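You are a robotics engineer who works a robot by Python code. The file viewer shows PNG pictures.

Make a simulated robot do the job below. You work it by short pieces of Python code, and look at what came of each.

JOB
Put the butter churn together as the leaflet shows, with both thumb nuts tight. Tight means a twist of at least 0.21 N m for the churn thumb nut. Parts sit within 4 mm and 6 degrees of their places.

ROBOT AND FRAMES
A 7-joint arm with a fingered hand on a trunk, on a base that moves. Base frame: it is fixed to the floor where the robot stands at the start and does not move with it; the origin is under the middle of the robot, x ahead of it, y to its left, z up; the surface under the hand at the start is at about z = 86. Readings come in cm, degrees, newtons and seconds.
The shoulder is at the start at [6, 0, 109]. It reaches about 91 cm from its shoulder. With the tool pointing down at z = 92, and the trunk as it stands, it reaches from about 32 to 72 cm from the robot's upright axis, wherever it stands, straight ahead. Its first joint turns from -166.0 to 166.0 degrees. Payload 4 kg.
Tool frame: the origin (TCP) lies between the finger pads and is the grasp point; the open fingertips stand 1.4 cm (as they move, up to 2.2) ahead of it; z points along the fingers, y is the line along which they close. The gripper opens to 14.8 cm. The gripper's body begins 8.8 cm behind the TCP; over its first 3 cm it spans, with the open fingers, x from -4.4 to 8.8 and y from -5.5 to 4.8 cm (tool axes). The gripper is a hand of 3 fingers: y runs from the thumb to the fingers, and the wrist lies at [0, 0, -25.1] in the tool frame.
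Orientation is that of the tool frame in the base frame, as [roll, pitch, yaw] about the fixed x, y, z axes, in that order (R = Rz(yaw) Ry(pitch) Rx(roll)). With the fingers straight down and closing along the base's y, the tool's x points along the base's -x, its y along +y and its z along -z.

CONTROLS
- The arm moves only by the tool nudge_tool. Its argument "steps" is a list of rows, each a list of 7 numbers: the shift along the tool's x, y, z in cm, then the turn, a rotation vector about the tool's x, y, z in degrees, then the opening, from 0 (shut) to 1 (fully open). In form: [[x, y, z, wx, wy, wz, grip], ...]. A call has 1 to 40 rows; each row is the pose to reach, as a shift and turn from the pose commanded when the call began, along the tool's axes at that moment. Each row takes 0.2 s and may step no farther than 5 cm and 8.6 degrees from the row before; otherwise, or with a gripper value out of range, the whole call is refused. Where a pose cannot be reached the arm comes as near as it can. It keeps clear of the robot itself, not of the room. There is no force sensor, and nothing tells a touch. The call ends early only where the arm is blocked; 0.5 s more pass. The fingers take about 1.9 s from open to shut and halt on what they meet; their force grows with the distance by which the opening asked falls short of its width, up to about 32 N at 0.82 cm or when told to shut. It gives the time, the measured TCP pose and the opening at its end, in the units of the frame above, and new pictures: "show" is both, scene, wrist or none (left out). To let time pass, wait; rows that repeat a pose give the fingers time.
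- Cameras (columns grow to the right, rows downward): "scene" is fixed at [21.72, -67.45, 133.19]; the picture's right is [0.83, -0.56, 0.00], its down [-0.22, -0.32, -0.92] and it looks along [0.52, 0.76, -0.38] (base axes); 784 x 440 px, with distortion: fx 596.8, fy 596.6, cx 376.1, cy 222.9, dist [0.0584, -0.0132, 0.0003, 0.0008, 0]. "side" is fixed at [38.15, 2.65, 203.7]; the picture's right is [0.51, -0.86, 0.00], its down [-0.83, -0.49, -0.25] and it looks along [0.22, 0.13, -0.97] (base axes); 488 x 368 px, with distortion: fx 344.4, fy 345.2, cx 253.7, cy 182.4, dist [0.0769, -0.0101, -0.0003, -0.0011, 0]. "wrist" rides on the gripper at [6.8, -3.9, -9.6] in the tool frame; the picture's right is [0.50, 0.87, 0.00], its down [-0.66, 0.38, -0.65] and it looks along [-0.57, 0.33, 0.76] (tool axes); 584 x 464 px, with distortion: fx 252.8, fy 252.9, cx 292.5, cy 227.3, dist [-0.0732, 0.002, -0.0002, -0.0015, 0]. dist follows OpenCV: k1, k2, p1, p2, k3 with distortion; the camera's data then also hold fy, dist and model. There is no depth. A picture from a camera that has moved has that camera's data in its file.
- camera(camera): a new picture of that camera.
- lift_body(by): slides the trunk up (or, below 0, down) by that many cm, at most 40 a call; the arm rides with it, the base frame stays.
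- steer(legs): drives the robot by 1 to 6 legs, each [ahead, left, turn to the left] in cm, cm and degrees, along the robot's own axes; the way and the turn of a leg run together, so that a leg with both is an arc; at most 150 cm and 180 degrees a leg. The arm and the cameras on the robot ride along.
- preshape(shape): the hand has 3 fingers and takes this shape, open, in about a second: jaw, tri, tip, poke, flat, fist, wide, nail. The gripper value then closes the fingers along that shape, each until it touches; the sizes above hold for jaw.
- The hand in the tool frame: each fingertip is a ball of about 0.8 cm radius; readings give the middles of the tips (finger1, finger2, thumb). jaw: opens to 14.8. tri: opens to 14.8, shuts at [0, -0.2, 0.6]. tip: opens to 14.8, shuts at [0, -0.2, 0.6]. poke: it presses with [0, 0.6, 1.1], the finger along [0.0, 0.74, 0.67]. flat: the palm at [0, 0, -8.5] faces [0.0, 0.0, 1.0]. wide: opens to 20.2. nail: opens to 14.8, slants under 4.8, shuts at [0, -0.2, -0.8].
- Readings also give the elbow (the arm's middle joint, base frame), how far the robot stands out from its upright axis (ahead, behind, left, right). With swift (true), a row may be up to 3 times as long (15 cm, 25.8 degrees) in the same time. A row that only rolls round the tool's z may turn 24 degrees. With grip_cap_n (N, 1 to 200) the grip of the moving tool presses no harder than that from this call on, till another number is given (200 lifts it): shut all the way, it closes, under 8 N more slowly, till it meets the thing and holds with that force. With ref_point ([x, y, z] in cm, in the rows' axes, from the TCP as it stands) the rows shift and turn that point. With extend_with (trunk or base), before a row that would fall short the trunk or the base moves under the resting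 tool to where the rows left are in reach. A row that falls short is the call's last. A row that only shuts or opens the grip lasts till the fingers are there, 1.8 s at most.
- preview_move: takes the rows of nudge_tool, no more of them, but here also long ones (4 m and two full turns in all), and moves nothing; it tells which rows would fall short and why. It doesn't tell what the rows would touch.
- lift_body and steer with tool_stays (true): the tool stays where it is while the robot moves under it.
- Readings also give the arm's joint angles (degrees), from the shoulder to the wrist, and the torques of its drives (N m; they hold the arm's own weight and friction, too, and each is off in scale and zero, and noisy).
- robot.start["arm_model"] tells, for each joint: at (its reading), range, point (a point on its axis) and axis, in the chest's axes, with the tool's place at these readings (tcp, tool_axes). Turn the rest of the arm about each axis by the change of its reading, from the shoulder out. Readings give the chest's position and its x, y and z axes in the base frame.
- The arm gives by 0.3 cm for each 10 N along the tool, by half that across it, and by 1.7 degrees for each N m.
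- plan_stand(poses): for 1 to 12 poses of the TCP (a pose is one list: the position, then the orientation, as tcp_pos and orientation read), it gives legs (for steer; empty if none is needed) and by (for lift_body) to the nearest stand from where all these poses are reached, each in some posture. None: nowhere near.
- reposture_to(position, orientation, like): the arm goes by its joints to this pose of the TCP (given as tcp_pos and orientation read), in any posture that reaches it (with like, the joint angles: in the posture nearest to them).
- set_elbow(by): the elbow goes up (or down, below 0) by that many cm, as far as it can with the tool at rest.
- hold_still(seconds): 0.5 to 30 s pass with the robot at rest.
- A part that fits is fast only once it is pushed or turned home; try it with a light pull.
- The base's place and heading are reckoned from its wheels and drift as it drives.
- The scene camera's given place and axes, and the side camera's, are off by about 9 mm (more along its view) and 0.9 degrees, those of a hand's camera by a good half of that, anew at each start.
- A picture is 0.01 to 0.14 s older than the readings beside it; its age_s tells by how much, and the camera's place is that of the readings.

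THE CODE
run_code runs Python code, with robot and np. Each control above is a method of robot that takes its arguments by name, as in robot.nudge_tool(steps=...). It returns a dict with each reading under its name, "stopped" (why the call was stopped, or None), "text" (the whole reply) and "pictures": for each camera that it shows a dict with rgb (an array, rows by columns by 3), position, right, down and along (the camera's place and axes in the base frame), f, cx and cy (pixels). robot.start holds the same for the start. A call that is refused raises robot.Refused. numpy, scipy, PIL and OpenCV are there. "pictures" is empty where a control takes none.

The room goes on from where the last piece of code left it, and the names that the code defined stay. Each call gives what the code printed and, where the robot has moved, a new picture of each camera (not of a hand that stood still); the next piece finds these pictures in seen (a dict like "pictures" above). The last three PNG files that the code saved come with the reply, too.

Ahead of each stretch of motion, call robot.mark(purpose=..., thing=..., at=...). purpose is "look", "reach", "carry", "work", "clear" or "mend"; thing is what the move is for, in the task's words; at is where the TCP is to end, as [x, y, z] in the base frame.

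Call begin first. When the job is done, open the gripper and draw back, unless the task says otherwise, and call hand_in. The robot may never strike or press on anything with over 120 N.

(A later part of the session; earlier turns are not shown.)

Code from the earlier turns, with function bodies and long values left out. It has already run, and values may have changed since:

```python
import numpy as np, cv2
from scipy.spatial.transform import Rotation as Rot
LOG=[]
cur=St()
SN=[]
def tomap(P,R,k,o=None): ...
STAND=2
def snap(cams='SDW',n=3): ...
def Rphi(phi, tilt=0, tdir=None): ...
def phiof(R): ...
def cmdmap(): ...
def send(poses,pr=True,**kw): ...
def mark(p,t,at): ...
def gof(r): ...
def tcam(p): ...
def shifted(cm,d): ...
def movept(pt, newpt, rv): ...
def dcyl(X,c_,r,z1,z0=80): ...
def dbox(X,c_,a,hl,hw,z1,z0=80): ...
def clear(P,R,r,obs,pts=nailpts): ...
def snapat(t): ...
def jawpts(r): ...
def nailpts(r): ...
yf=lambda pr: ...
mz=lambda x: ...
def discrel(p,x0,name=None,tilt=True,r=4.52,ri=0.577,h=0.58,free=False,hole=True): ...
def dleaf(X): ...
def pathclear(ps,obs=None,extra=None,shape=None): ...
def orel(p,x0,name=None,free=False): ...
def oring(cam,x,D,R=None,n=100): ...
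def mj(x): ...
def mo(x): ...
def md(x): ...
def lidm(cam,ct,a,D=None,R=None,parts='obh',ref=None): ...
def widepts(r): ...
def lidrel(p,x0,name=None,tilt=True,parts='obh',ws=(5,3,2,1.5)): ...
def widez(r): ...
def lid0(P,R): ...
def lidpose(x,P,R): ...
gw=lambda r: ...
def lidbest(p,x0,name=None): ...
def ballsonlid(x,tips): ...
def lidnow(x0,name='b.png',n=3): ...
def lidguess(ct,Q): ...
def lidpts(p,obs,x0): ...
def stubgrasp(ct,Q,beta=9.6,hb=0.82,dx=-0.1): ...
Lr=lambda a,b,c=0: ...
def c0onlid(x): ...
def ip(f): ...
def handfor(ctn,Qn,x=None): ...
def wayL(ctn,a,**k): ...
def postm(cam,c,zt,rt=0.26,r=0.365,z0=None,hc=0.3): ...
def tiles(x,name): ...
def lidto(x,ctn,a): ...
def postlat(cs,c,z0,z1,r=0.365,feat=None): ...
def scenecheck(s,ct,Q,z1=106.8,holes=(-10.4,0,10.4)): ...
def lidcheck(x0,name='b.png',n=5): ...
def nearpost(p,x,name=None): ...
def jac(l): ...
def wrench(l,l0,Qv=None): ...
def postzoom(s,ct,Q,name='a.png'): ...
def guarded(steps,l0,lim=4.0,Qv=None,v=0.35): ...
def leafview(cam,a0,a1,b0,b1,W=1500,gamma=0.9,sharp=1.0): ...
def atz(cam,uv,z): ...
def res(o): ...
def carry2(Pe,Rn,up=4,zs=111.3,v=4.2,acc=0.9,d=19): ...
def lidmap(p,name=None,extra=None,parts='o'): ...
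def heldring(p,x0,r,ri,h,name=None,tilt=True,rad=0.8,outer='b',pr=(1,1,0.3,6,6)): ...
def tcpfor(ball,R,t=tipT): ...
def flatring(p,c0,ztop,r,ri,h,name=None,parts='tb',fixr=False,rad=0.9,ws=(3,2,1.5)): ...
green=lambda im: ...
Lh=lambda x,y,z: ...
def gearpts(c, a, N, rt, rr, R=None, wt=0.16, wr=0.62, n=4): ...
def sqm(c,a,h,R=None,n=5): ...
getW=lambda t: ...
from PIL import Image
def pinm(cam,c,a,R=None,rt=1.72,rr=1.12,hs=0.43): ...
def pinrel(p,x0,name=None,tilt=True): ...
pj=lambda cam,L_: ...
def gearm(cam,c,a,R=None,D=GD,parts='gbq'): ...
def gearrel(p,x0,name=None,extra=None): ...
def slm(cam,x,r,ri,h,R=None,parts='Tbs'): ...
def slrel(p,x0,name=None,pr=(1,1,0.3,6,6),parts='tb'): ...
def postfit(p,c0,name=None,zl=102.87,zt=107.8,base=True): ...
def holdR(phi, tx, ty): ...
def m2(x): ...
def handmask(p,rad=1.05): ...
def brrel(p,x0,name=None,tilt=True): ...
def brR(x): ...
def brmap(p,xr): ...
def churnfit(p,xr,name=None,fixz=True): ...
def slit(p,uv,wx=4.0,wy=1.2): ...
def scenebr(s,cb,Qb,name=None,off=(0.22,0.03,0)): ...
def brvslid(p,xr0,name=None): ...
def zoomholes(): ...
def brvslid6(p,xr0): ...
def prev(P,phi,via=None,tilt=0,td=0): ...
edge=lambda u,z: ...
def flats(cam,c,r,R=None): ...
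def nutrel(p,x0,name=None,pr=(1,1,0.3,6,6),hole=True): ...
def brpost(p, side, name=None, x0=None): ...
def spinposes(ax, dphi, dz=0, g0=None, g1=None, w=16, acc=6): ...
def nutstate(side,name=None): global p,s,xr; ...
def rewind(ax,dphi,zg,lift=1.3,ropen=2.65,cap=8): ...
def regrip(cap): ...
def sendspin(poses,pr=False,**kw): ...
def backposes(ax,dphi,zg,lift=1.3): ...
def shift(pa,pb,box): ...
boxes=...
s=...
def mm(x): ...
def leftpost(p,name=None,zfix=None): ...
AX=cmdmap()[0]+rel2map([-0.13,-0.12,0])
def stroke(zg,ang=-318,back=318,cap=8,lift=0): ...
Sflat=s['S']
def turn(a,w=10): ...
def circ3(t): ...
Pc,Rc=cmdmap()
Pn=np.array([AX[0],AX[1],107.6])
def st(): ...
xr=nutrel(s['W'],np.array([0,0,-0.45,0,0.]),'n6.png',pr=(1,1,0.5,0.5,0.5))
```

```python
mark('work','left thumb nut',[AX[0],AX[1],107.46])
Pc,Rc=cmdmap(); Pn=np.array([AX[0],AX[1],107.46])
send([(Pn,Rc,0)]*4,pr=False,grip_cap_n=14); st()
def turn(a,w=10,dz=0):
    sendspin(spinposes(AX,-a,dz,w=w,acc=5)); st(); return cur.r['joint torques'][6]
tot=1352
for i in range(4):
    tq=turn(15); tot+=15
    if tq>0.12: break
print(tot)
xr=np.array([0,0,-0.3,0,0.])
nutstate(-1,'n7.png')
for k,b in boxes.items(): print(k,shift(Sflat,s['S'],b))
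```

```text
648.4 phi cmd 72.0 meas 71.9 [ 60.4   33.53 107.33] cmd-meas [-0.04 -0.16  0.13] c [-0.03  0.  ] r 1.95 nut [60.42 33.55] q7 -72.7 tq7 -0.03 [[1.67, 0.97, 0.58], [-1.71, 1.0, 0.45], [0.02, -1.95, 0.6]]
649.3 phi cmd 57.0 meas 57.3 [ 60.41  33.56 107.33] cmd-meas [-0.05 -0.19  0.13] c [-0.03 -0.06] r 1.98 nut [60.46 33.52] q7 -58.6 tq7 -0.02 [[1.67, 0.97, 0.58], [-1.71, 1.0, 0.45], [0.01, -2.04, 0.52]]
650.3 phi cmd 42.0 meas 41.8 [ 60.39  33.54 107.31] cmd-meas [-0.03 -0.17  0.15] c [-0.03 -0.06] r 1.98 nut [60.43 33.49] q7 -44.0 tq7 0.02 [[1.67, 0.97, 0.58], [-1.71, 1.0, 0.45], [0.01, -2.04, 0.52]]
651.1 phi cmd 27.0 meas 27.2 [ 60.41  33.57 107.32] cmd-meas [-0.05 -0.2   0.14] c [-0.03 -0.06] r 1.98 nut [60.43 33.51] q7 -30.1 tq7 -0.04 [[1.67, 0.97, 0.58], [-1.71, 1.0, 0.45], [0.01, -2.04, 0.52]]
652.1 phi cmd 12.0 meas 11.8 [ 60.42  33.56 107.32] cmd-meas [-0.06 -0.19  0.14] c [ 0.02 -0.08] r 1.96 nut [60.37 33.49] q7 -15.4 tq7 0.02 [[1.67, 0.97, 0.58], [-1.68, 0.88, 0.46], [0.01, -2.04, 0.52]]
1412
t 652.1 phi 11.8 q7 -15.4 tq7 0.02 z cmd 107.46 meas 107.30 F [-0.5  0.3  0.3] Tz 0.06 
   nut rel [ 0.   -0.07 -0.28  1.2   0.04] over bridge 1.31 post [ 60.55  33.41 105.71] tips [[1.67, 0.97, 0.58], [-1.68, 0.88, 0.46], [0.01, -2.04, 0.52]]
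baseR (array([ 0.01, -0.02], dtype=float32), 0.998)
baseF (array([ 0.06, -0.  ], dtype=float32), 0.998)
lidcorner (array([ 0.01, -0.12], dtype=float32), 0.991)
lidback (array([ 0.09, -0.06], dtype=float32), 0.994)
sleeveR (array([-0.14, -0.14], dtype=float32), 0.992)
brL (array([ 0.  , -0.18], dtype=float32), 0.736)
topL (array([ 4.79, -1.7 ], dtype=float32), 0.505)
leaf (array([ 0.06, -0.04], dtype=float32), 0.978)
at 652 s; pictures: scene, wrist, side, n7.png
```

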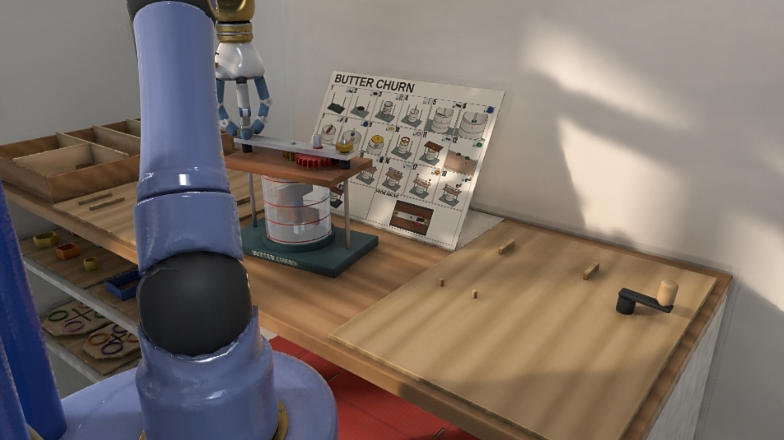

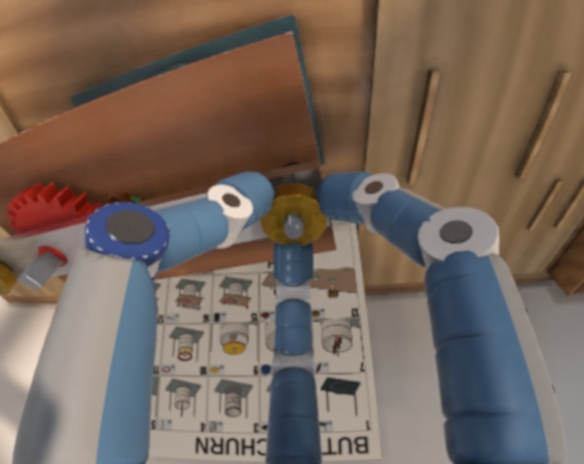

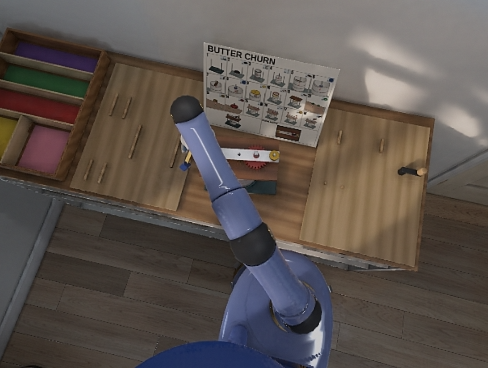

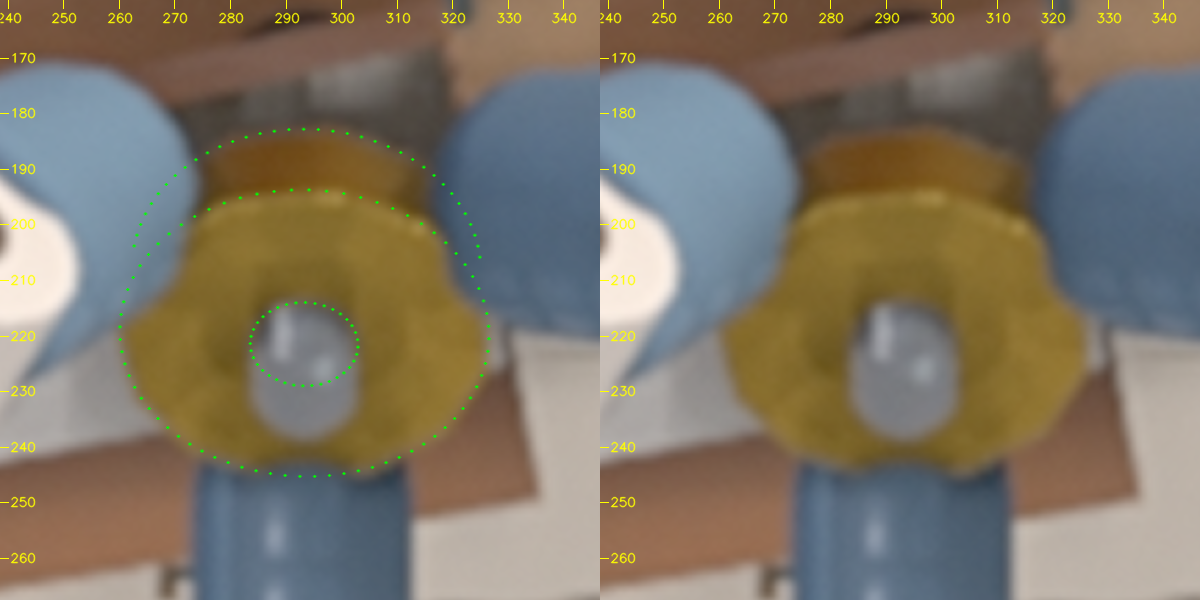

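```python
for i in range(5):
    tq=turn(15); tot+=15
    if tq>0.10: break
print(tot)
nutstate(-1,'n7.png')
for k,b in boxes.items(): print(k,shift(Sflat,s['S'],b))
```

```text
653.2 phi cmd -3.0 meas -3.3 [ 60.43  33.54 107.32] cmd-meas [-0.07 -0.17  0.14] c [-0.06 -0.04] r 2.00 nut [60.46 33.47] q7 -2.0 tq7 0.02 [[1.67, 0.97, 0.58], [-1.74, 1.06, 0.52], [0.01, -2.04, 0.52]]
654.3 phi cmd -18.0 meas -18.2 [ 60.44  33.56 107.32] cmd-meas [-0.08 -0.19  0.14] c [-0.03 -0.11] r 1.93 nut [60.37 33.46] q7 12.2 tq7 0.01 [[1.62, 0.88, 0.62], [-1.67, 0.9, 0.49], [0.01, -2.04, 0.52]]
655.3 phi cmd -33.0 meas -33.2 [ 60.42  33.63 107.26] cmd-meas [-0.06 -0.26  0.2 ] c [-0.03 -0.11] r 1.93 nut [60.33 33.55] q7 26.5 tq7 -0.01 [[1.62, 0.88, 0.62], [-1.67, 0.9, 0.49], [0.01, -2.04, 0.52]]
656.3 phi cmd -48.0 meas -48.4 [ 60.43  33.61 107.26] cmd-meas [-0.07 -0.24  0.2 ] c [ 0.07 -0.06] r 1.99 nut [60.36 33.67] q7 40.7 tq7 0.04 [[1.77, 0.97, 0.62], [-1.67, 0.9, 0.49], [0.01, -2.04, 0.52]]
657.2 phi cmd -63.0 meas -63.2 [ 60.45  33.6  107.25] cmd-meas [-0.09 -0.23  0.21] c [ 0.07 -0.06] r 1.99 nut [60.4  33.67] q7 54.9 tq7 0.08 [[1.77, 0.97, 0.62], [-1.67, 0.9, 0.49], [0.01, -2.04, 0.52]]
1487
t 657.2 phi -63.2 q7 54.9 tq7 0.08 z cmd 107.46 meas 107.27 F [ 1.6 -0.  -2.1] Tz 0.12 
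   nut rel [-0.06 -0.09 -0.21  0.48  1.69] over bridge 1.36 post [ 60.44  33.45 105.7 ] tips [[1.77, 0.97, 0.62], [-1.67, 0.9, 0.49], [0.01, -2.04, 0.52]]
baseR (array([ 0.01, -0.01], dtype=float32), 0.999)
baseF (array([ 0.06, -0.03], dtype=float32), 0.999)
lidcorner (array([ 0.  , -0.13], dtype=float32), 0.987)
lidback (array([ 0.07, -0.07], dtype=float32), 0.993)
sleeveR (array([-0.21, -0.24], dtype=float32), 0.985)
brL (array([0.02, 0.21], dtype=float32), 0.877)
topL None
leaf (array([ 0.02, -0.02], dtype=float32), 0.99)
at 657 s; pictures: scene, wrist, side, n7.png
```

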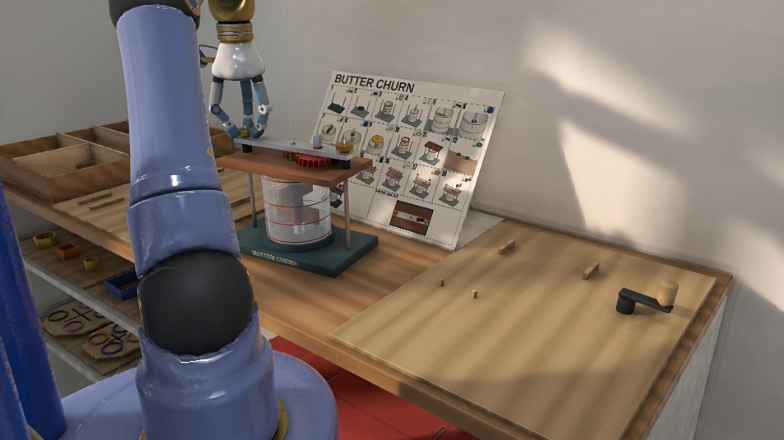

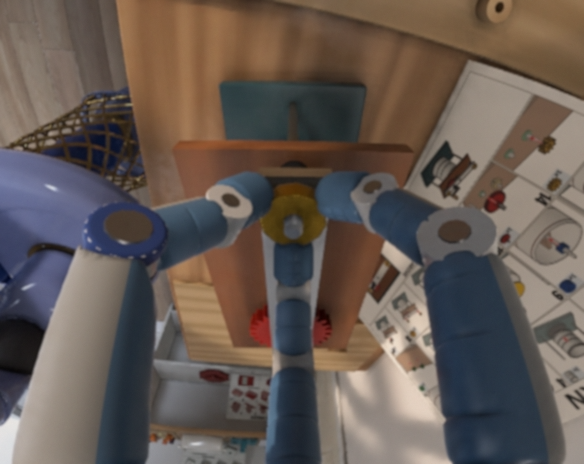

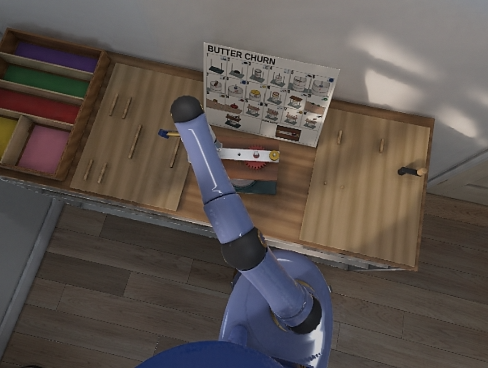

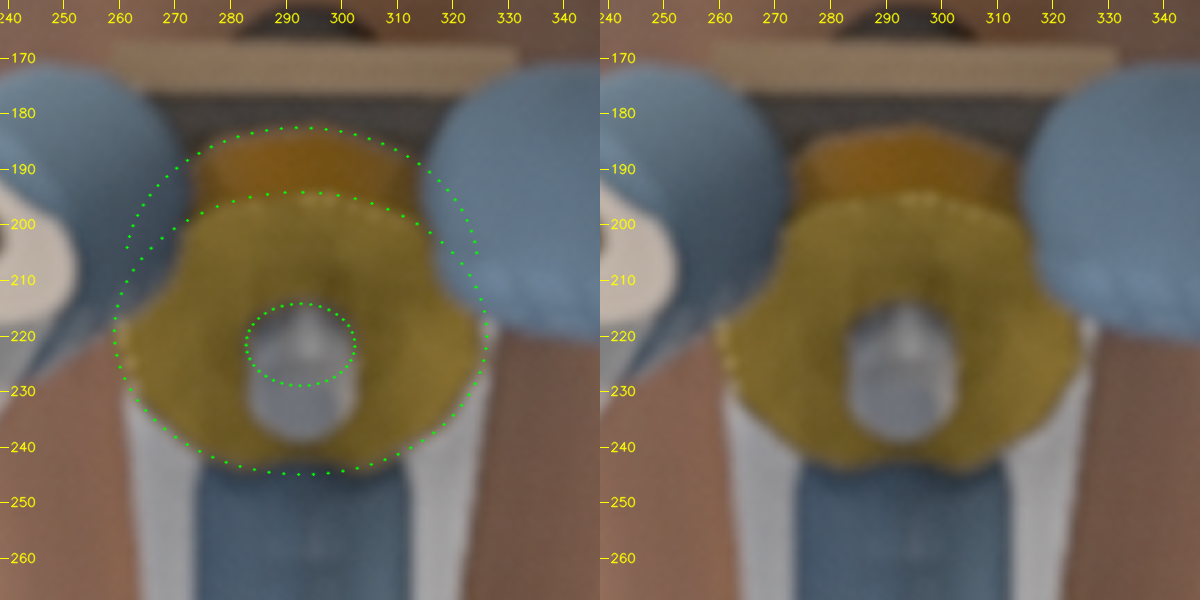

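```python
for i in range(4):
    tq=turn(10); tot+=10
    if tq>0.28: break
print(tot)
nutstate(-1,'n8.png')
for k,b in boxes.items(): print(k,shift(Sflat,s['S'],b))
```

```text
657.9 phi cmd -73.0 meas -73.2 [ 60.45  33.58 107.25] cmd-meas [-0.09 -0.21  0.21] c [ 0.01 -0.02] r 2.02 nut [60.43 33.59] q7 64.3 tq7 0.07 [[1.77, 0.97, 0.62], [-1.8, 0.89, 0.48], [0.01, -2.04, 0.52]]
658.6 phi cmd -83.0 meas -83.2 [ 60.46  33.46 107.23] cmd-meas [-0.1  -0.09  0.23] c [ 0.01 -0.02] r 2.02 nut [60.44 33.47] q7 72.7 tq7 0.08 [[1.77, 0.97, 0.62], [-1.8, 0.89, 0.48], [0.01, -2.04, 0.52]]
659.2 phi cmd -93.0 meas -92.9 [ 60.44  33.43 107.24] cmd-meas [-0.08 -0.06  0.22] c [-0.11 -0.09] r 1.95 nut [60.3  33.38] q7 82.0 tq7 0.07 [[1.64, 0.76, 0.63], [-1.8, 0.89, 0.48], [0.01, -2.04, 0.52]]
660.0 phi cmd -103.0 meas -103.0 [ 60.44  33.3  107.23] cmd-meas [-0.08  0.07  0.23] c [ 0.09 -0.04] r 2.00 nut [60.47 33.4 ] q7 91.6 tq7 0.11 [[1.83, 0.94, 0.63], [-1.68, 0.88, 0.52], [0.01, -2.04, 0.52]]
1527
t 660.0 phi -103.1 q7 91.6 tq7 0.11 z cmd 107.46 meas 107.37 F [ 1.8  0.4 -2.7] Tz 0.16 
   nut rel [-0.23 -0.09 -0.02  2.33  4.62] over bridge 1.50 post [ 60.5   33.48 105.85] tips [[1.83, 0.94, 0.63], [-1.68, 0.88, 0.52], [0.01, -2.04, 0.52]]
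baseR (array([-0.  , -0.02], dtype=float32), 0.999)
baseF (array([ 0.05, -0.03], dtype=float32), 0.999)
lidcorner (array([-0.02, -0.15], dtype=float32), 0.984)
lidback (array([ 0.03, -0.08], dtype=float32), 0.992)
sleeveR (array([-0.22, -0.24], dtype=float32), 0.984)
brL (array([-0.58,  0.2 ], dtype=float32), 0.65)
topL None
leaf (array([ 0.06, -0.01], dtype=float32), 0.985)
at 660 s; pictures: scene, wrist, side, n8.png
```

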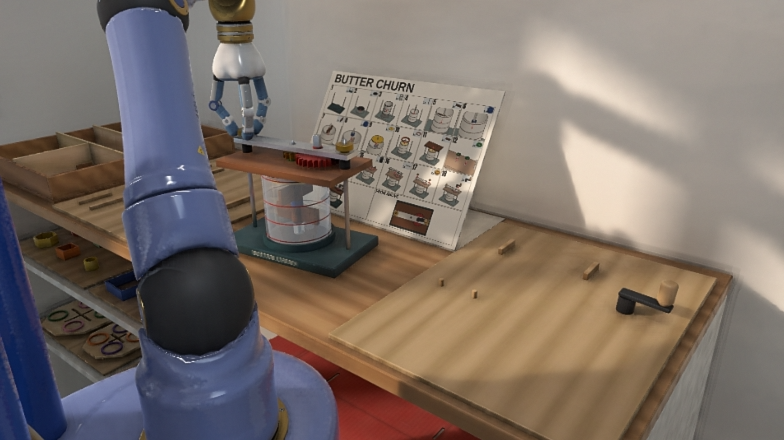

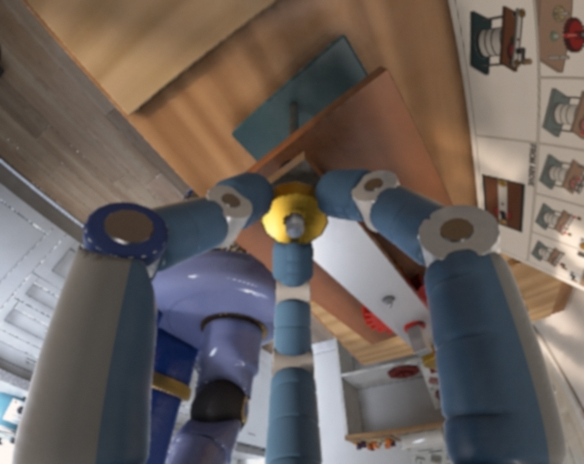

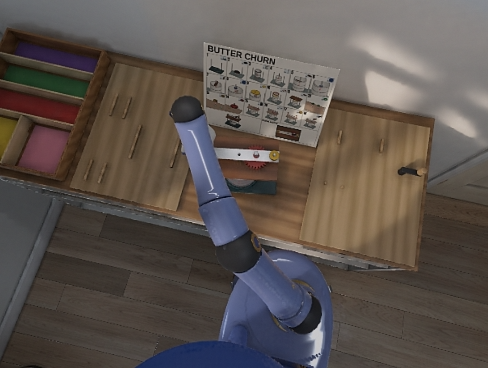

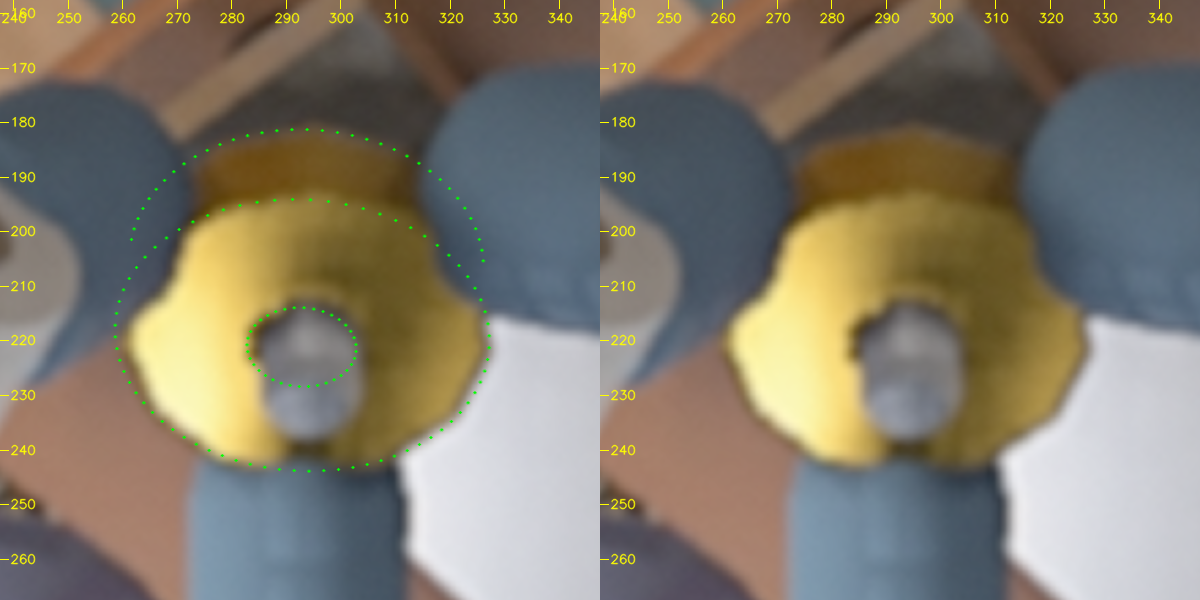

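```python
for i in range(3):
    tq=turn(22); tot+=22
    if tq>0.30: break
print(tot)
xr=np.array([0,0,-0.25,0,0.])
nutstate(-1,'n9.png')
for k,b in boxes.items(): print(k,shift(Sflat,s['S'],b))
```

```text
661.1 phi cmd -125.0 meas -124.7 [ 60.17  33.58 107.34] cmd-meas [ 0.19 -0.21  0.12] c [0.26 0.08] r 1.92 nut [60.43 33.62] q7 112.3 tq7 0.12 [[2.03, 0.83, 0.63], [-1.59, 0.61, 0.41], [0.0, -1.83, 0.49]]
662.4 phi cmd -147.0 meas -146.6 [ 60.2   33.63 107.21] cmd-meas [ 0.16 -0.26  0.25] c [0.23 0.2 ] r 1.94 nut [60.44 33.44] q7 132.9 tq7 0.17 [[2.1, 0.72, 0.59], [-1.62, 0.77, 0.39], [-0.03, -1.72, 0.48]]
663.7 phi cmd -169.0 meas -168.5 [ 60.44  33.77 107.4 ] cmd-meas [-0.08 -0.4   0.06] c [0.06 0.22] r 1.95 nut [60.42 33.54] q7 152.7 tq7 0.15 [[1.92, 0.78, 0.57], [-1.72, 1.02, 0.51], [-0.03, -1.72, 0.48]]
1593
t 663.7 phi -168.6 q7 152.7 tq7 0.15 z cmd 107.46 meas 107.41 F [-1.6 -8.1 -1.9] Tz 0.2 
   nut rel [-0.41  0.06  0.28 10.67  8.05] over bridge 1.87 post [ 60.51  33.37 105.82] tips [[1.92, 0.78, 0.57], [-1.72, 1.02, 0.51], [-0.03, -1.72, 0.48]]
baseR (array([ 0.01, -0.01], dtype=float32), 0.998)
baseF (array([ 0.06, -0.02], dtype=float32), 0.999)
lidcorner (array([-0.01, -0.19], dtype=float32), 0.981)
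lidback (array([ 0.03, -0.1 ], dtype=float32), 0.99)
sleeveR (array([-0.26, -0.26], dtype=float32), 0.98)
brL (array([-0.24,  0.25], dtype=float32), 0.919)
topL (array([2.66, 0.97], dtype=float32), 0.716)
leaf (array([-0.01, -0.02], dtype=float32), 0.995)
at 664 s; pictures: scene, wrist, side, n9.png
```

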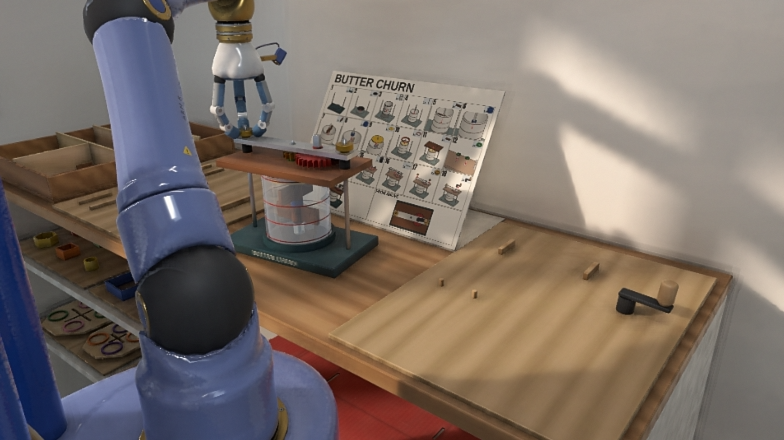

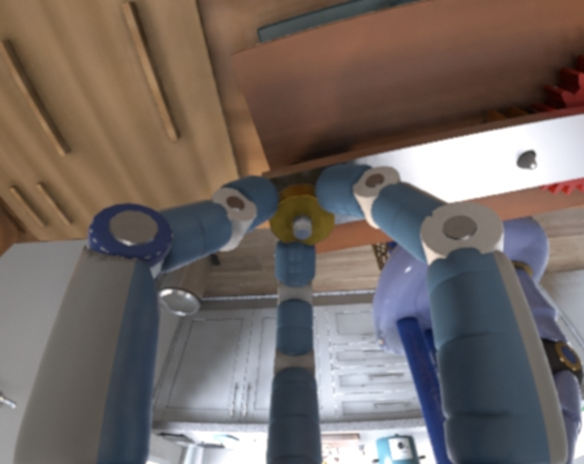

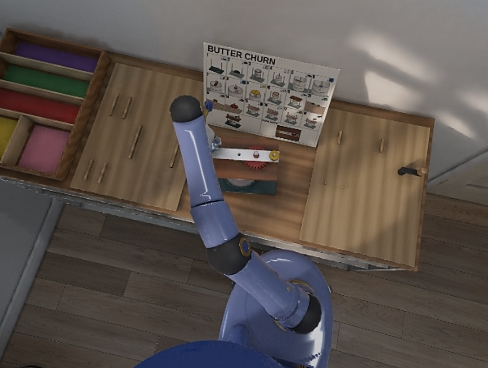

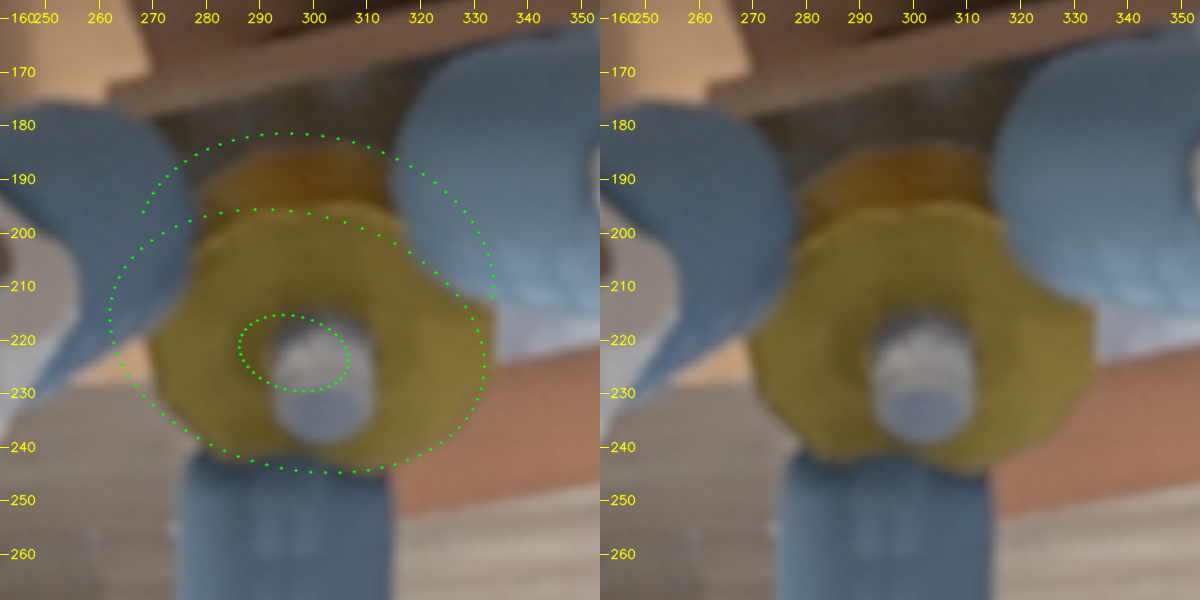

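```python
Pc,Rc=cmdmap(); Pn=np.array([AX[0],AX[1]+0.05,107.62])
send([(Pn,Rc,gof(2.7))],pr=False); st()
AX=np.array([60.38,33.42,107.6])
sendspin(backposes(AX,230,107.62,lift=0)); st()
Pc,Rc=cmdmap(); Pn=np.array([AX[0],AX[1],107.48])
send([(Pn,Rc,0)]*4,pr=False,grip_cap_n=22); st()
xr=np.array([0,0,-0.25,0,0.]); s=snap('SW'); xr=nutrel(s['W'],xr,'n10.png',pr=(1,1,0.5,0.5,0.5))
turn(20); turn(20)
s=snap('SW')
for k,b in boxes.items(): print(k,shift(Sflat,s['S'],b))
```

```text
664.4 phi cmd -169.0 meas -169.0 [ 60.43  33.63 107.4 ] cmd-meas [-0.07 -0.21  0.22] c [0.06 0.03] r 2.13 nut [60.47 33.58] q7 153.2 tq7 -0.02 [[2.05, 0.79, 0.61], [-1.79, 1.1, 0.55], [0.02, -2.1, 0.66]]
667.6 phi cmd 61.0 meas 60.9 [ 60.36  33.5  107.68] cmd-meas [ 0.02 -0.08 -0.06] c [0.   0.06] r 2.75 nut [60.32 33.55] q7 -62.5 tq7 0.02 [[2.46, 1.3, 0.59], [-2.38, 1.43, 0.6], [0.01, -2.69, 0.63]]
668.7 phi cmd 61.0 meas 60.8 [ 60.57  33.53 107.36] cmd-meas [-0.19 -0.11  0.12] c [ 0.04 -0.1 ] r 1.95 nut [60.59 33.42] q7 -62.3 tq7 -0.01 [[1.69, 0.94, 0.52], [-1.65, 0.88, 0.71], [-0.02, -2.05, 0.59]]
fit [-0.024 -0.034 -0.302  1.238 -0.26 ] sd [0.025 0.007 0.032 0.668 0.478] med 0.18 n 74 / 144
669.8 phi cmd 41.0 meas 41.1 [ 60.57  33.51 107.31] cmd-meas [-0.19 -0.09  0.17] c [ 0.11 -0.01] r 1.87 nut [60.46 33.48] q7 -43.5 tq7 0.15 [[1.93, 0.42, 0.44], [-1.21, 1.32, 0.56], [-0.05, -1.87, 0.55]]
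670.8 phi cmd 21.0 meas 21.2 [ 60.26  33.55 107.25] cmd-meas [ 0.12 -0.13  0.23] c [ 0.04 -0.04] r 1.83 nut [60.21 33.51] q7 -24.5 tq7 0.28 [[1.69, 0.74, 0.6], [-1.37, 1.12, 0.62], [-0.05, -1.87, 0.55]]
baseR (array([-0.  , -0.03], dtype=float32), 0.998)
baseF (array([ 0.03, -0.01], dtype=float32), 0.998)
lidcorner (array([-0.02, -0.19], dtype=float32), 0.981)
lidback (array([ 0.02, -0.11], dtype=float32), 0.992)
sleeveR (array([-0.28, -0.28], dtype=float32), 0.978)
brL (array([-0.17,  0.32], dtype=float32), 0.663)
topL None
leaf (array([ 0.02, -0.01], dtype=float32), 0.985)
at 671 s; pictures: scene, wrist, side, n10.png
```

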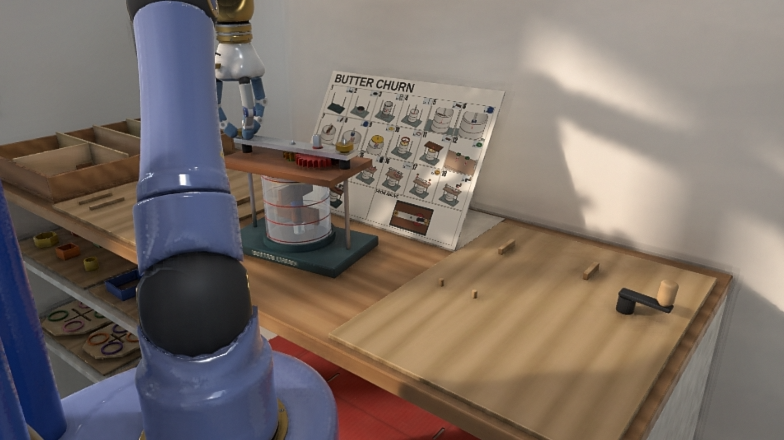

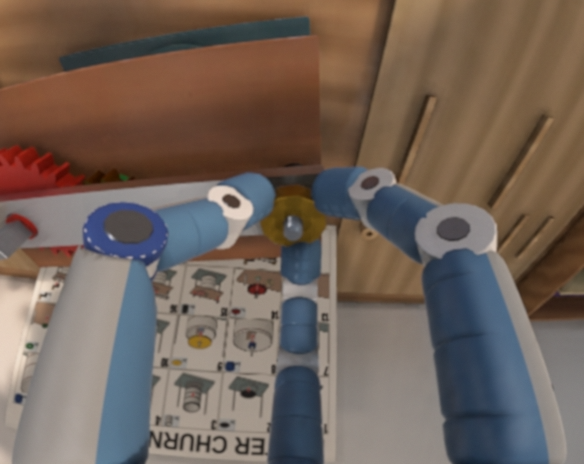

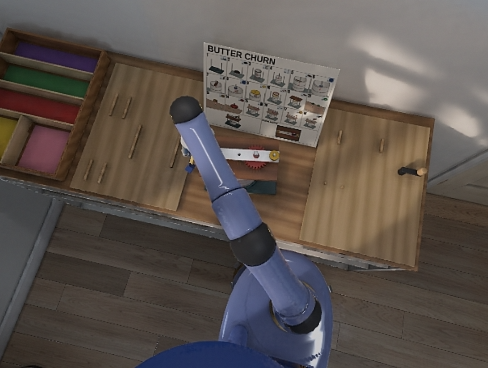

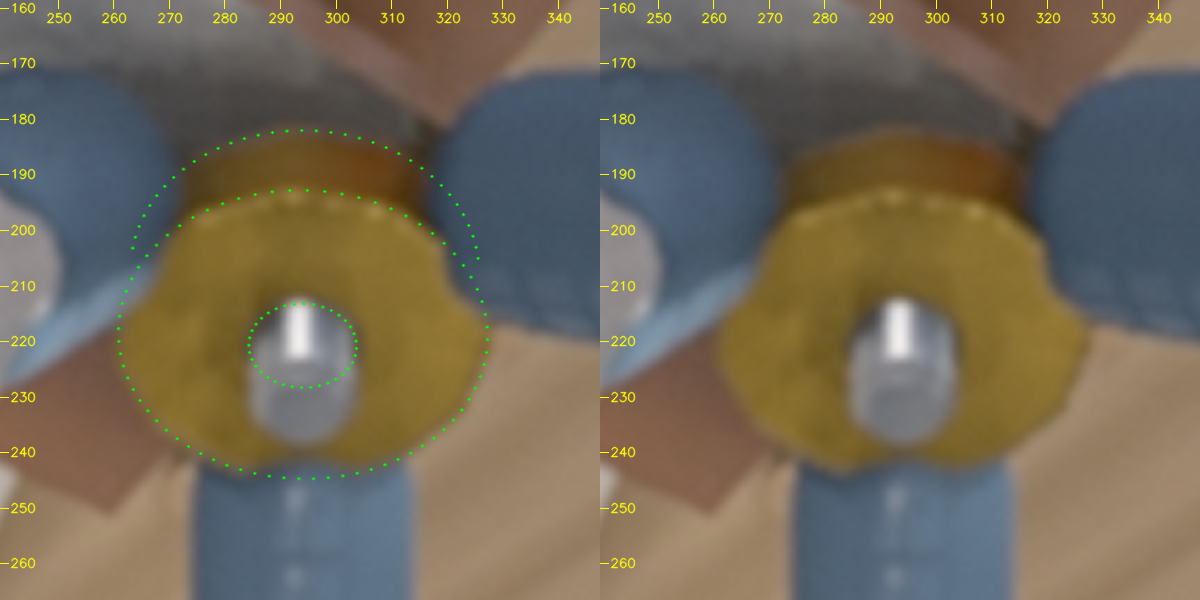

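```python
pa=s['W']
turn(15,dz=0.06); turn(15)
s=snap('SW'); pb=s['W']
for k,b in boxes.items(): print(k,shift(Sflat,s['S'],b))
def crop2(ps,box,name,sc=6,g=0.7):
    x0,y0,x1,y1=box; o=[]
    for p_ in ps:
        im=np.clip(p_['f32'][y0:y1,x0:x1].astype(np.float32)/255,0,1)**g
        o.append(cv2.resize((im*255).astype(np.uint8),None,fx=sc,fy=sc,interpolation=cv2.INTER_CUBIC))
    Image.fromarray(np.hstack(o)).save(name)
crop2([pa,pb],(240,160,350,270),'c.png')
```

```text
672.0 phi cmd 6.0 meas 6.4 [ 60.6   33.64 107.26] cmd-meas [-0.22 -0.22  0.28] c [ 0.1  -0.24] r 1.87 nut [60.41 33.46] q7 -10.5 tq7 0.27 [[1.15, 1.32, 0.6], [-1.33, 0.97, 0.48], [0.05, -2.11, 0.55]]
672.9 phi cmd -9.0 meas -8.5 [ 60.74  33.6  107.27] cmd-meas [-0.36 -0.18  0.27] c [ 0.19 -0.35] r 1.90 nut [60.37 33.45] q7 3.5 tq7 0.29 [[1.41, 1.11, 0.63], [-1.19, 0.95, 0.49], [-0.05, -2.23, 0.6]]
baseR (array([ 0.01, -0.02], dtype=float32), 0.998)
baseF (array([ 0.05, -0.03], dtype=float32), 0.999)
lidcorner (array([-0.04, -0.18], dtype=float32), 0.98)
lidback (array([ 0.02, -0.12], dtype=float32), 0.992)
sleeveR (array([-0.26, -0.29], dtype=float32), 0.978)
brL (array([-0.21,  0.17], dtype=float32), 0.773)
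topL (array([-0.84, -0.27], dtype=float32), 0.728)
leaf (array([ 0.02, -0.04], dtype=float32), 0.985)
at 673 s; pictures: scene, wrist, side, c.png
```

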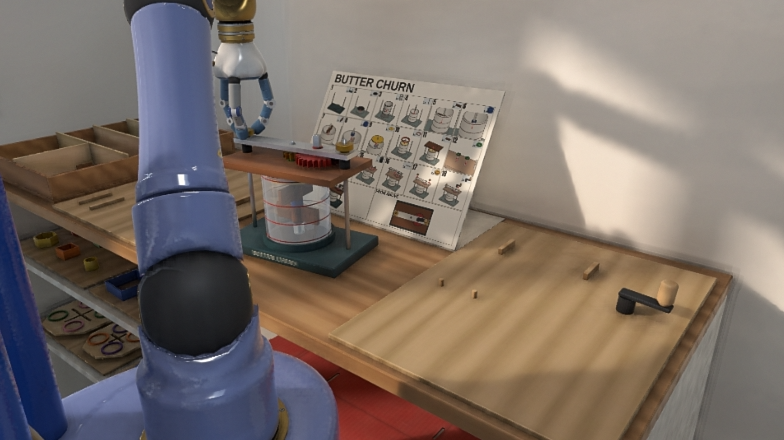

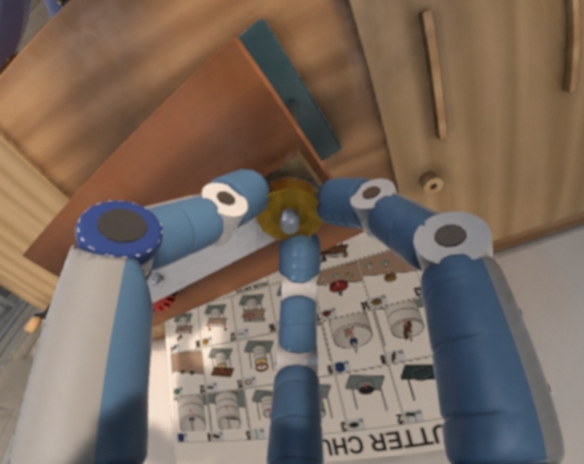

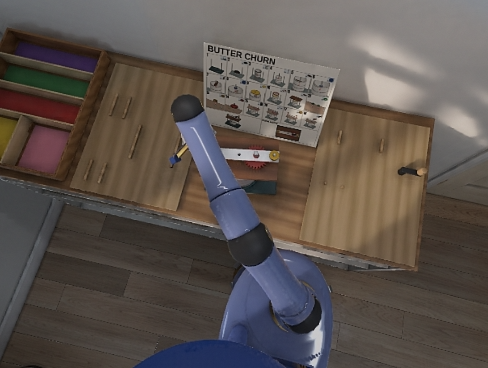

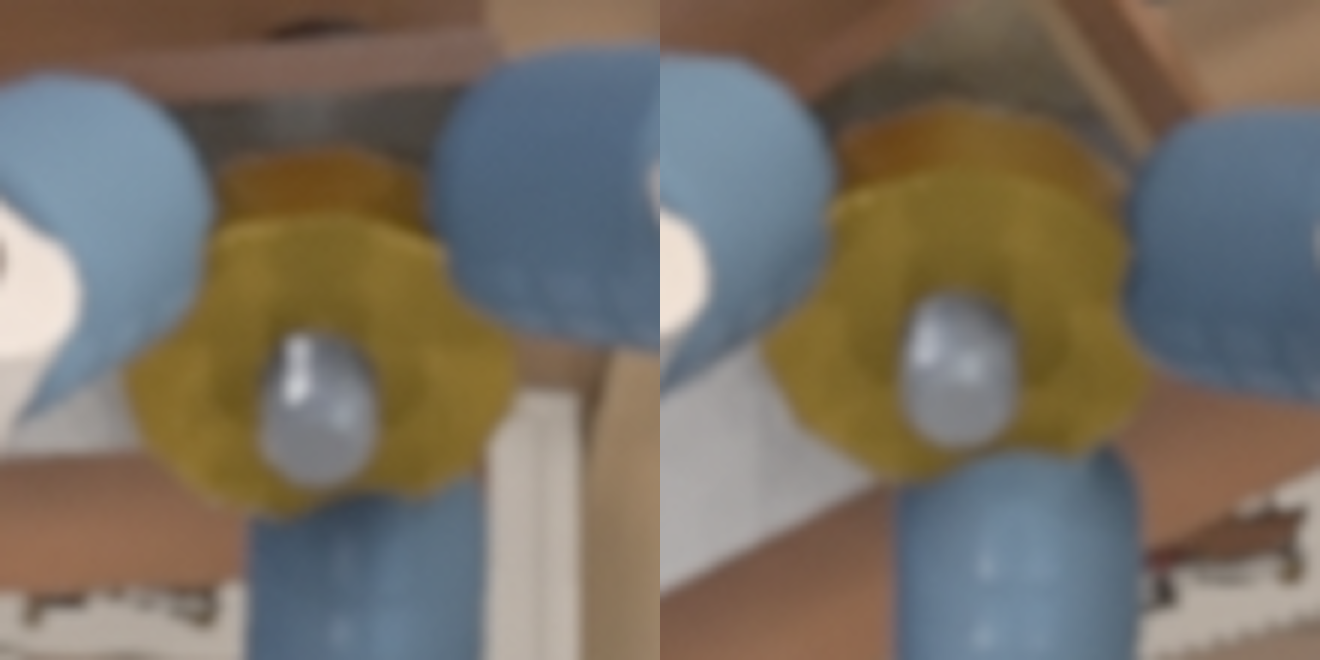

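```python
Ws=[o['W'] for o in SN if 'W' in o and o['W']['clock']>620]
print([w['clock'] for w in Ws])
crop2([w for w in Ws if w['clock'] in (647.1,652.1,657.2)][-3:],(250,170,340,260),'c.png',sc=6,g=0.6)
```

```text
[624.2, 624.2, 635.8, 645.4, 647.1, 652.1, 657.2, 660.0, 663.7, 668.7, 670.8, 672.9]
at 673 s; pictures: c.png
```

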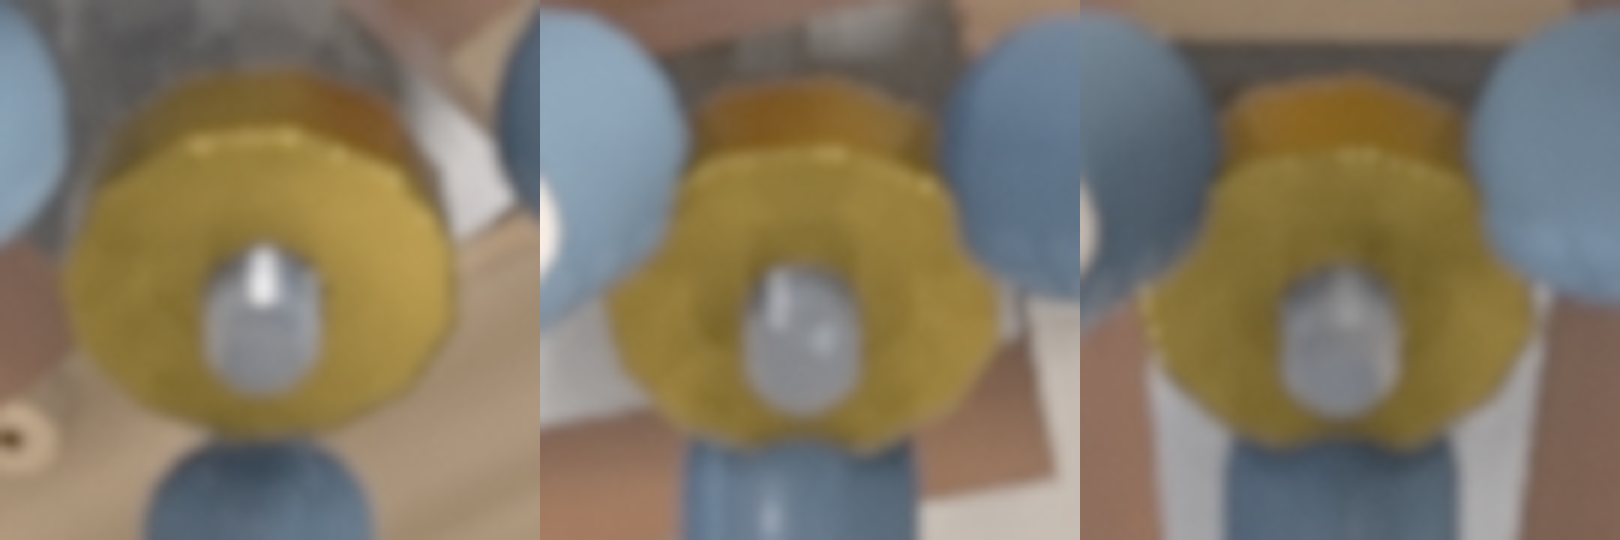

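```python
from scipy.ndimage import map_coordinates, gaussian_filter
def nutprof(p,x):
    ct=tcam(p); f=p['f32'].astype(np.float32); sm=f.sum(2)+15
    Y=gaussian_filter((f[...,0]*0.5+f[...,1]*0.5-f[...,2])/sm,0.6); B=gaussian_filter((f[...,2]-f[...,0])/sm,0.6)
    out=[]; rs=np.linspace(1.05,1.85,81)
    for th,dz in [(t,0) for t in np.arange(-100,101,2.5)]+[(t,-0.85) for t in np.arange(135,226,2.5)]:
        d=np.array([np.cos(np.radians(th)),np.sin(np.radians(th)),0]); uv=ct.proj(np.array(x[:3])+[0,0,dz]+rs[:,None]*d)
        y=map_coordinates(Y,uv[:,::-1].T,order=1); b=map_coordinates(B,uv[:,::-1].T,order=1)
        if b.max()>0.03: continue
        g=-np.gradient(y); k=np.argmax(g[5:-5])+5
        if y[k-12 if k>12 else 0]-y[min(80,k+12)]<0.05: continue
        w=np.clip(g[max(0,k-7):k+8]-0.4*g[k],0,None); out.append((th,dz,(rs[max(0,k-7):k+8]*w).sum()/w.sum()))
    return np.array(out)
def phase(p,x,Ns=(12,),ax=None):
    o=nutprof(p,x); th=np.radians(o[:,0]); res=[]
    for N in Ns:
        best=[]
        for al in np.arange(0,360/N,0.5):
            a=(o[:,0]-al)%(360/N)-180/N; m=1.47*np.cos(np.pi/N)/np.cos(np.radians(a))
            A=np.c_[np.ones(len(th)),np.cos(th),np.sin(th),o[:,1]!=0,np.cos(2*th)]; w=np.ones(len(th))
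            for _ in range(3):
                c=np.linalg.lstsq(np.vstack([A*w[:,None],np.eye(5)*0.02]),np.r_[(o[:,2]-m)*w,np.zeros(5)],rcond=None)[0]; e=o[:,2]-m-A@c; w=1/np.sqrt(1+(e/0.02)**2)
            best.append((np.mean(np.log1p((e/0.015)**2)),al))
        res.append((N,round(min(best)[0],2),round(max(best)[0],2),min(best)[1]))
    return res,len(o)
def nutx(p):
    c,r=circ3(p['tips']); v=Rphi(0)@[c[0],c[1],0]
    import io,contextlib
    with contextlib.redirect_stdout(io.StringIO()):
        return nutrel(p,np.array([v[0],v[1],-0.25,0,0]),None,pr=(0.5,0.5,0.2,0.2,0.2))
for w in Ws[1:]:
    x=nutx(w); r,n=phase(w,x,(10,12,14,16)); ph=phiof(tomap(w['P'],w['R'],STAND)[1])
    print(w['clock'],'phi %.1f'%ph,x[:3].round(2),n,r,'world phase12 %.1f'%((r[1][3]+ph)%30))
```

```text
624.2 phi -156.2 [-0.05  0.01  0.  ] 73 [(10, np.float64(0.95), np.float64(1.2), np.float64(34.0)), (12, np.float64(0.38), np.float64(1.25), np.float64(24.5)), (14, np.float64(0.75), np.float64(0.82), np.float64(1.5)), (16, np.float64(0.67), np.float64(0.8), np.float64(5.5))] world phase12 18.3
635.8 phi -156.6 [ 0.09 -0.01 -0.01] 69 [(10, np.float64(0.79), np.float64(1.2), np.float64(35.5)), (12, np.float64(0.4), np.float64(1.14), np.float64(28.5)), (14, np.float64(0.68), np.float64(0.77), np.float64(13.0)), (16, np.float64(0.57), np.float64(0.77), np.float64(4.0))] world phase12 21.9
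645.4 phi 72.7 [-0.06 -0.49 -0.18] 76 [(10, np.float64(0.83), np.float64(1.28), np.float64(31.0)), (12, np.float64(0.36), np.float64(1.21), np.float64(20.5)), (14, np.float64(0.65), np.float64(0.86), np.float64(12.0)), (16, np.float64(0.68), np.float64(0.75), np.float64(8.5))] world phase12 3.2
647.1 phi 72.0 [ 0.02 -0.07 -0.45] 102 [(10, np.float64(0.94), np.float64(1.18), np.float64(31.0)), (12, np.float64(0.49), np.float64(1.12), np.float64(21.0)), (14, np.float64(0.67), np.float64(0.78), np.float64(12.0)), (16, np.float64(0.57), np.float64(0.77), np.float64(11.5))] world phase12 3.0
652.1 phi 11.8 [-0.01 -0.06 -0.26] 76 [(10, np.float64(1.0), np.float64(1.31), np.float64(34.0)), (12, np.float64(0.65), np.float64(1.21), np.float64(21.5)), (14, np.float64(0.79), np.float64(0.92), np.float64(8.5)), (16, np.float64(0.71), np.float64(0.89), np.float64(10.5))] world phase12 3.3
657.2 phi -63.2 [-0.07 -0.08 -0.19] 73 [(10, np.float64(0.85), np.float64(1.13), np.float64(31.0)), (12, np.float64(0.39), np.float64(1.17), np.float64(25.5)), (14, np.float64(0.67), np.float64(0.76), np.float64(15.5)), (16, np.float64(0.6), np.float64(0.7), np.float64(4.0))] world phase12 22.3
660.0 phi -103.0 [-0.03 -0.   -0.33] 62 [(10, np.float64(0.99), np.float64(1.18), np.float64(30.0)), (12, np.float64(0.54), np.float64(1.33), np.float64(29.5)), (14, np.float64(0.62), np.float64(1.11), np.float64(4.5)), (16, np.float64(0.8), np.float64(0.89), np.float64(8.5))] world phase12 16.5
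663.7 phi -168.5 [ 0.05  0.3  -0.31] 72 [(10, np.float64(0.94), np.float64(1.06), np.float64(6.0)), (12, np.float64(0.4), np.float64(1.15), np.float64(21.0)), (14, np.float64(0.54), np.float64(0.84), np.float64(0.5)), (16, np.float64(0.54), np.float64(0.71), np.float64(22.0))] world phase12 2.5
668.7 phi 60.8 [-0.02 -0.03 -0.3 ] 78 [(10, np.float64(0.93), np.float64(1.12), np.float64(3.5)), (12, np.float64(0.39), np.float64(1.18), np.float64(1.5)), (14, np.float64(0.65), np.float64(0.77), np.float64(16.5)), (16, np.float64(0.63), np.float64(0.71), np.float64(1.0))] world phase12 2.3
670.8 phi 21.2 [ 0.1  -0.08 -0.32] 70 [(10, np.float64(0.97), np.float64(1.16), np.float64(32.5)), (12, np.float64(0.49), np.float64(1.2), np.float64(26.0)), (14, np.float64(0.73), np.float64(0.9), np.float64(12.0)), (16, np.float64(0.68), np.float64(0.79), np.float64(14.0))] world phase12 17.2
672.9 phi -8.5 [-0.25 -0.23 -0.34] 73 [(10, np.float64(0.77), np.float64(1.35), np.float64(7.0)), (12, np.float64(0.44), np.float64(1.25), np.float64(3.5)), (14, np.float64(0.66), np.float64(0.95), np.float64(23.0)), (16, np.float64(0.7), np.float64(0.84), np.float64(12.0))] world phase12 25.0
at 673 s; pictures: none, as the robot has not moved
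```

```python
def facet(lbl=''):
    global s
    s=snap('SW'); w=s['W']; x=nutx(w); r,n=phase(w,x,(12,)); ph=phiof(tomap(w['P'],w['R'],STAND)[1])
    print('   ',lbl,'phi %.1f'%ph,'nut',x[:3].round(2),'q',r[0][1:3],'world phase %.1f'%((r[0][3]+ph)%30),'sleeveR',shift(Sflat,s['S'],boxes['sleeveR'])[0],'base',shift(Sflat,s['S'],boxes['baseR'])[0])
Pc,Rc=cmdmap(); Pn=np.array([AX[0],AX[1],107.62])
send([(Pn,Rc,gof(2.7))]*2,pr=False); st(); facet('open')
Pn=np.array([AX[0],AX[1],107.55])
send([(Pn,Rc,0)]*4,pr=False,grip_cap_n=30); st(); facet('shut')
turn(22,w=8); facet(); turn(22,w=8); facet()
```

```text
674.4 phi cmd -9.0 meas -9.1 [ 60.48  33.42 107.4 ] cmd-meas [-0.1  -0.    0.22] c [-0.03  0.03] r 2.72 nut [60.52 33.42] q7 4.1 tq7 -0.02 [[2.31, 1.4, 0.59], [-2.39, 1.38, 0.63], [0.01, -2.69, 0.61]]
    open phi -9.1 nut [ 0.06 -0.11 -0.55] q (np.float64(0.6), np.float64(1.24)) world phase 24.9 sleeveR [-0.31 -0.31] base [ 0.01 -0.03]
676.0 phi cmd -9.0 meas -9.0 [ 60.45  33.45 107.37] cmd-meas [-0.07 -0.03  0.18] c [-0.01  0.11] r 1.86 nut [60.53 33.53] q7 4.1 tq7 -0.01 [[1.62, 1.01, 0.54], [-1.74, 0.82, 0.48], [0.0, -1.75, 0.48]]
    shut phi -9.0 nut [-0.01  0.05 -0.35] q (np.float64(0.42), np.float64(1.09)) world phase 26.5 sleeveR [-0.23 -0.27] base [ 0.05 -0.05]
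677.3 phi cmd -31.0 meas -30.8 [ 60.31  33.5  107.31] cmd-meas [ 0.07 -0.08  0.24] c [-0.06  0.05] r 1.80 nut [60.38 33.48] q7 24.0 tq7 -0.02 [[1.71, 0.41, 0.42], [-1.4, 1.25, 0.51], [0.0, -1.75, 0.48]]
     phi -30.8 nut [ 0.1  -0.01 -0.34] q (np.float64(0.24), np.float64(1.14)) world phase 27.2 sleeveR [-0.27 -0.27] base [ 0.05 -0.06]
678.8 phi cmd -53.0 meas -52.4 [ 60.18  33.58 107.32] cmd-meas [ 0.2  -0.16  0.23] c [-0.16  0.09] r 1.85 nut [60.29 33.43] q7 44.6 tq7 0.32 [[1.68, 0.26, 0.44], [-1.45, 1.42, 0.48], [0.0, -1.75, 0.48]]
     phi -52.4 nut [ 0.28 -0.05 -0.35] q (np.float64(0.35), np.float64(0.99)) world phase 16.6 sleeveR [-0.28 -0.28] base [ 0.05 -0.03]
at 679 s; pictures: scene, wrist, side
```

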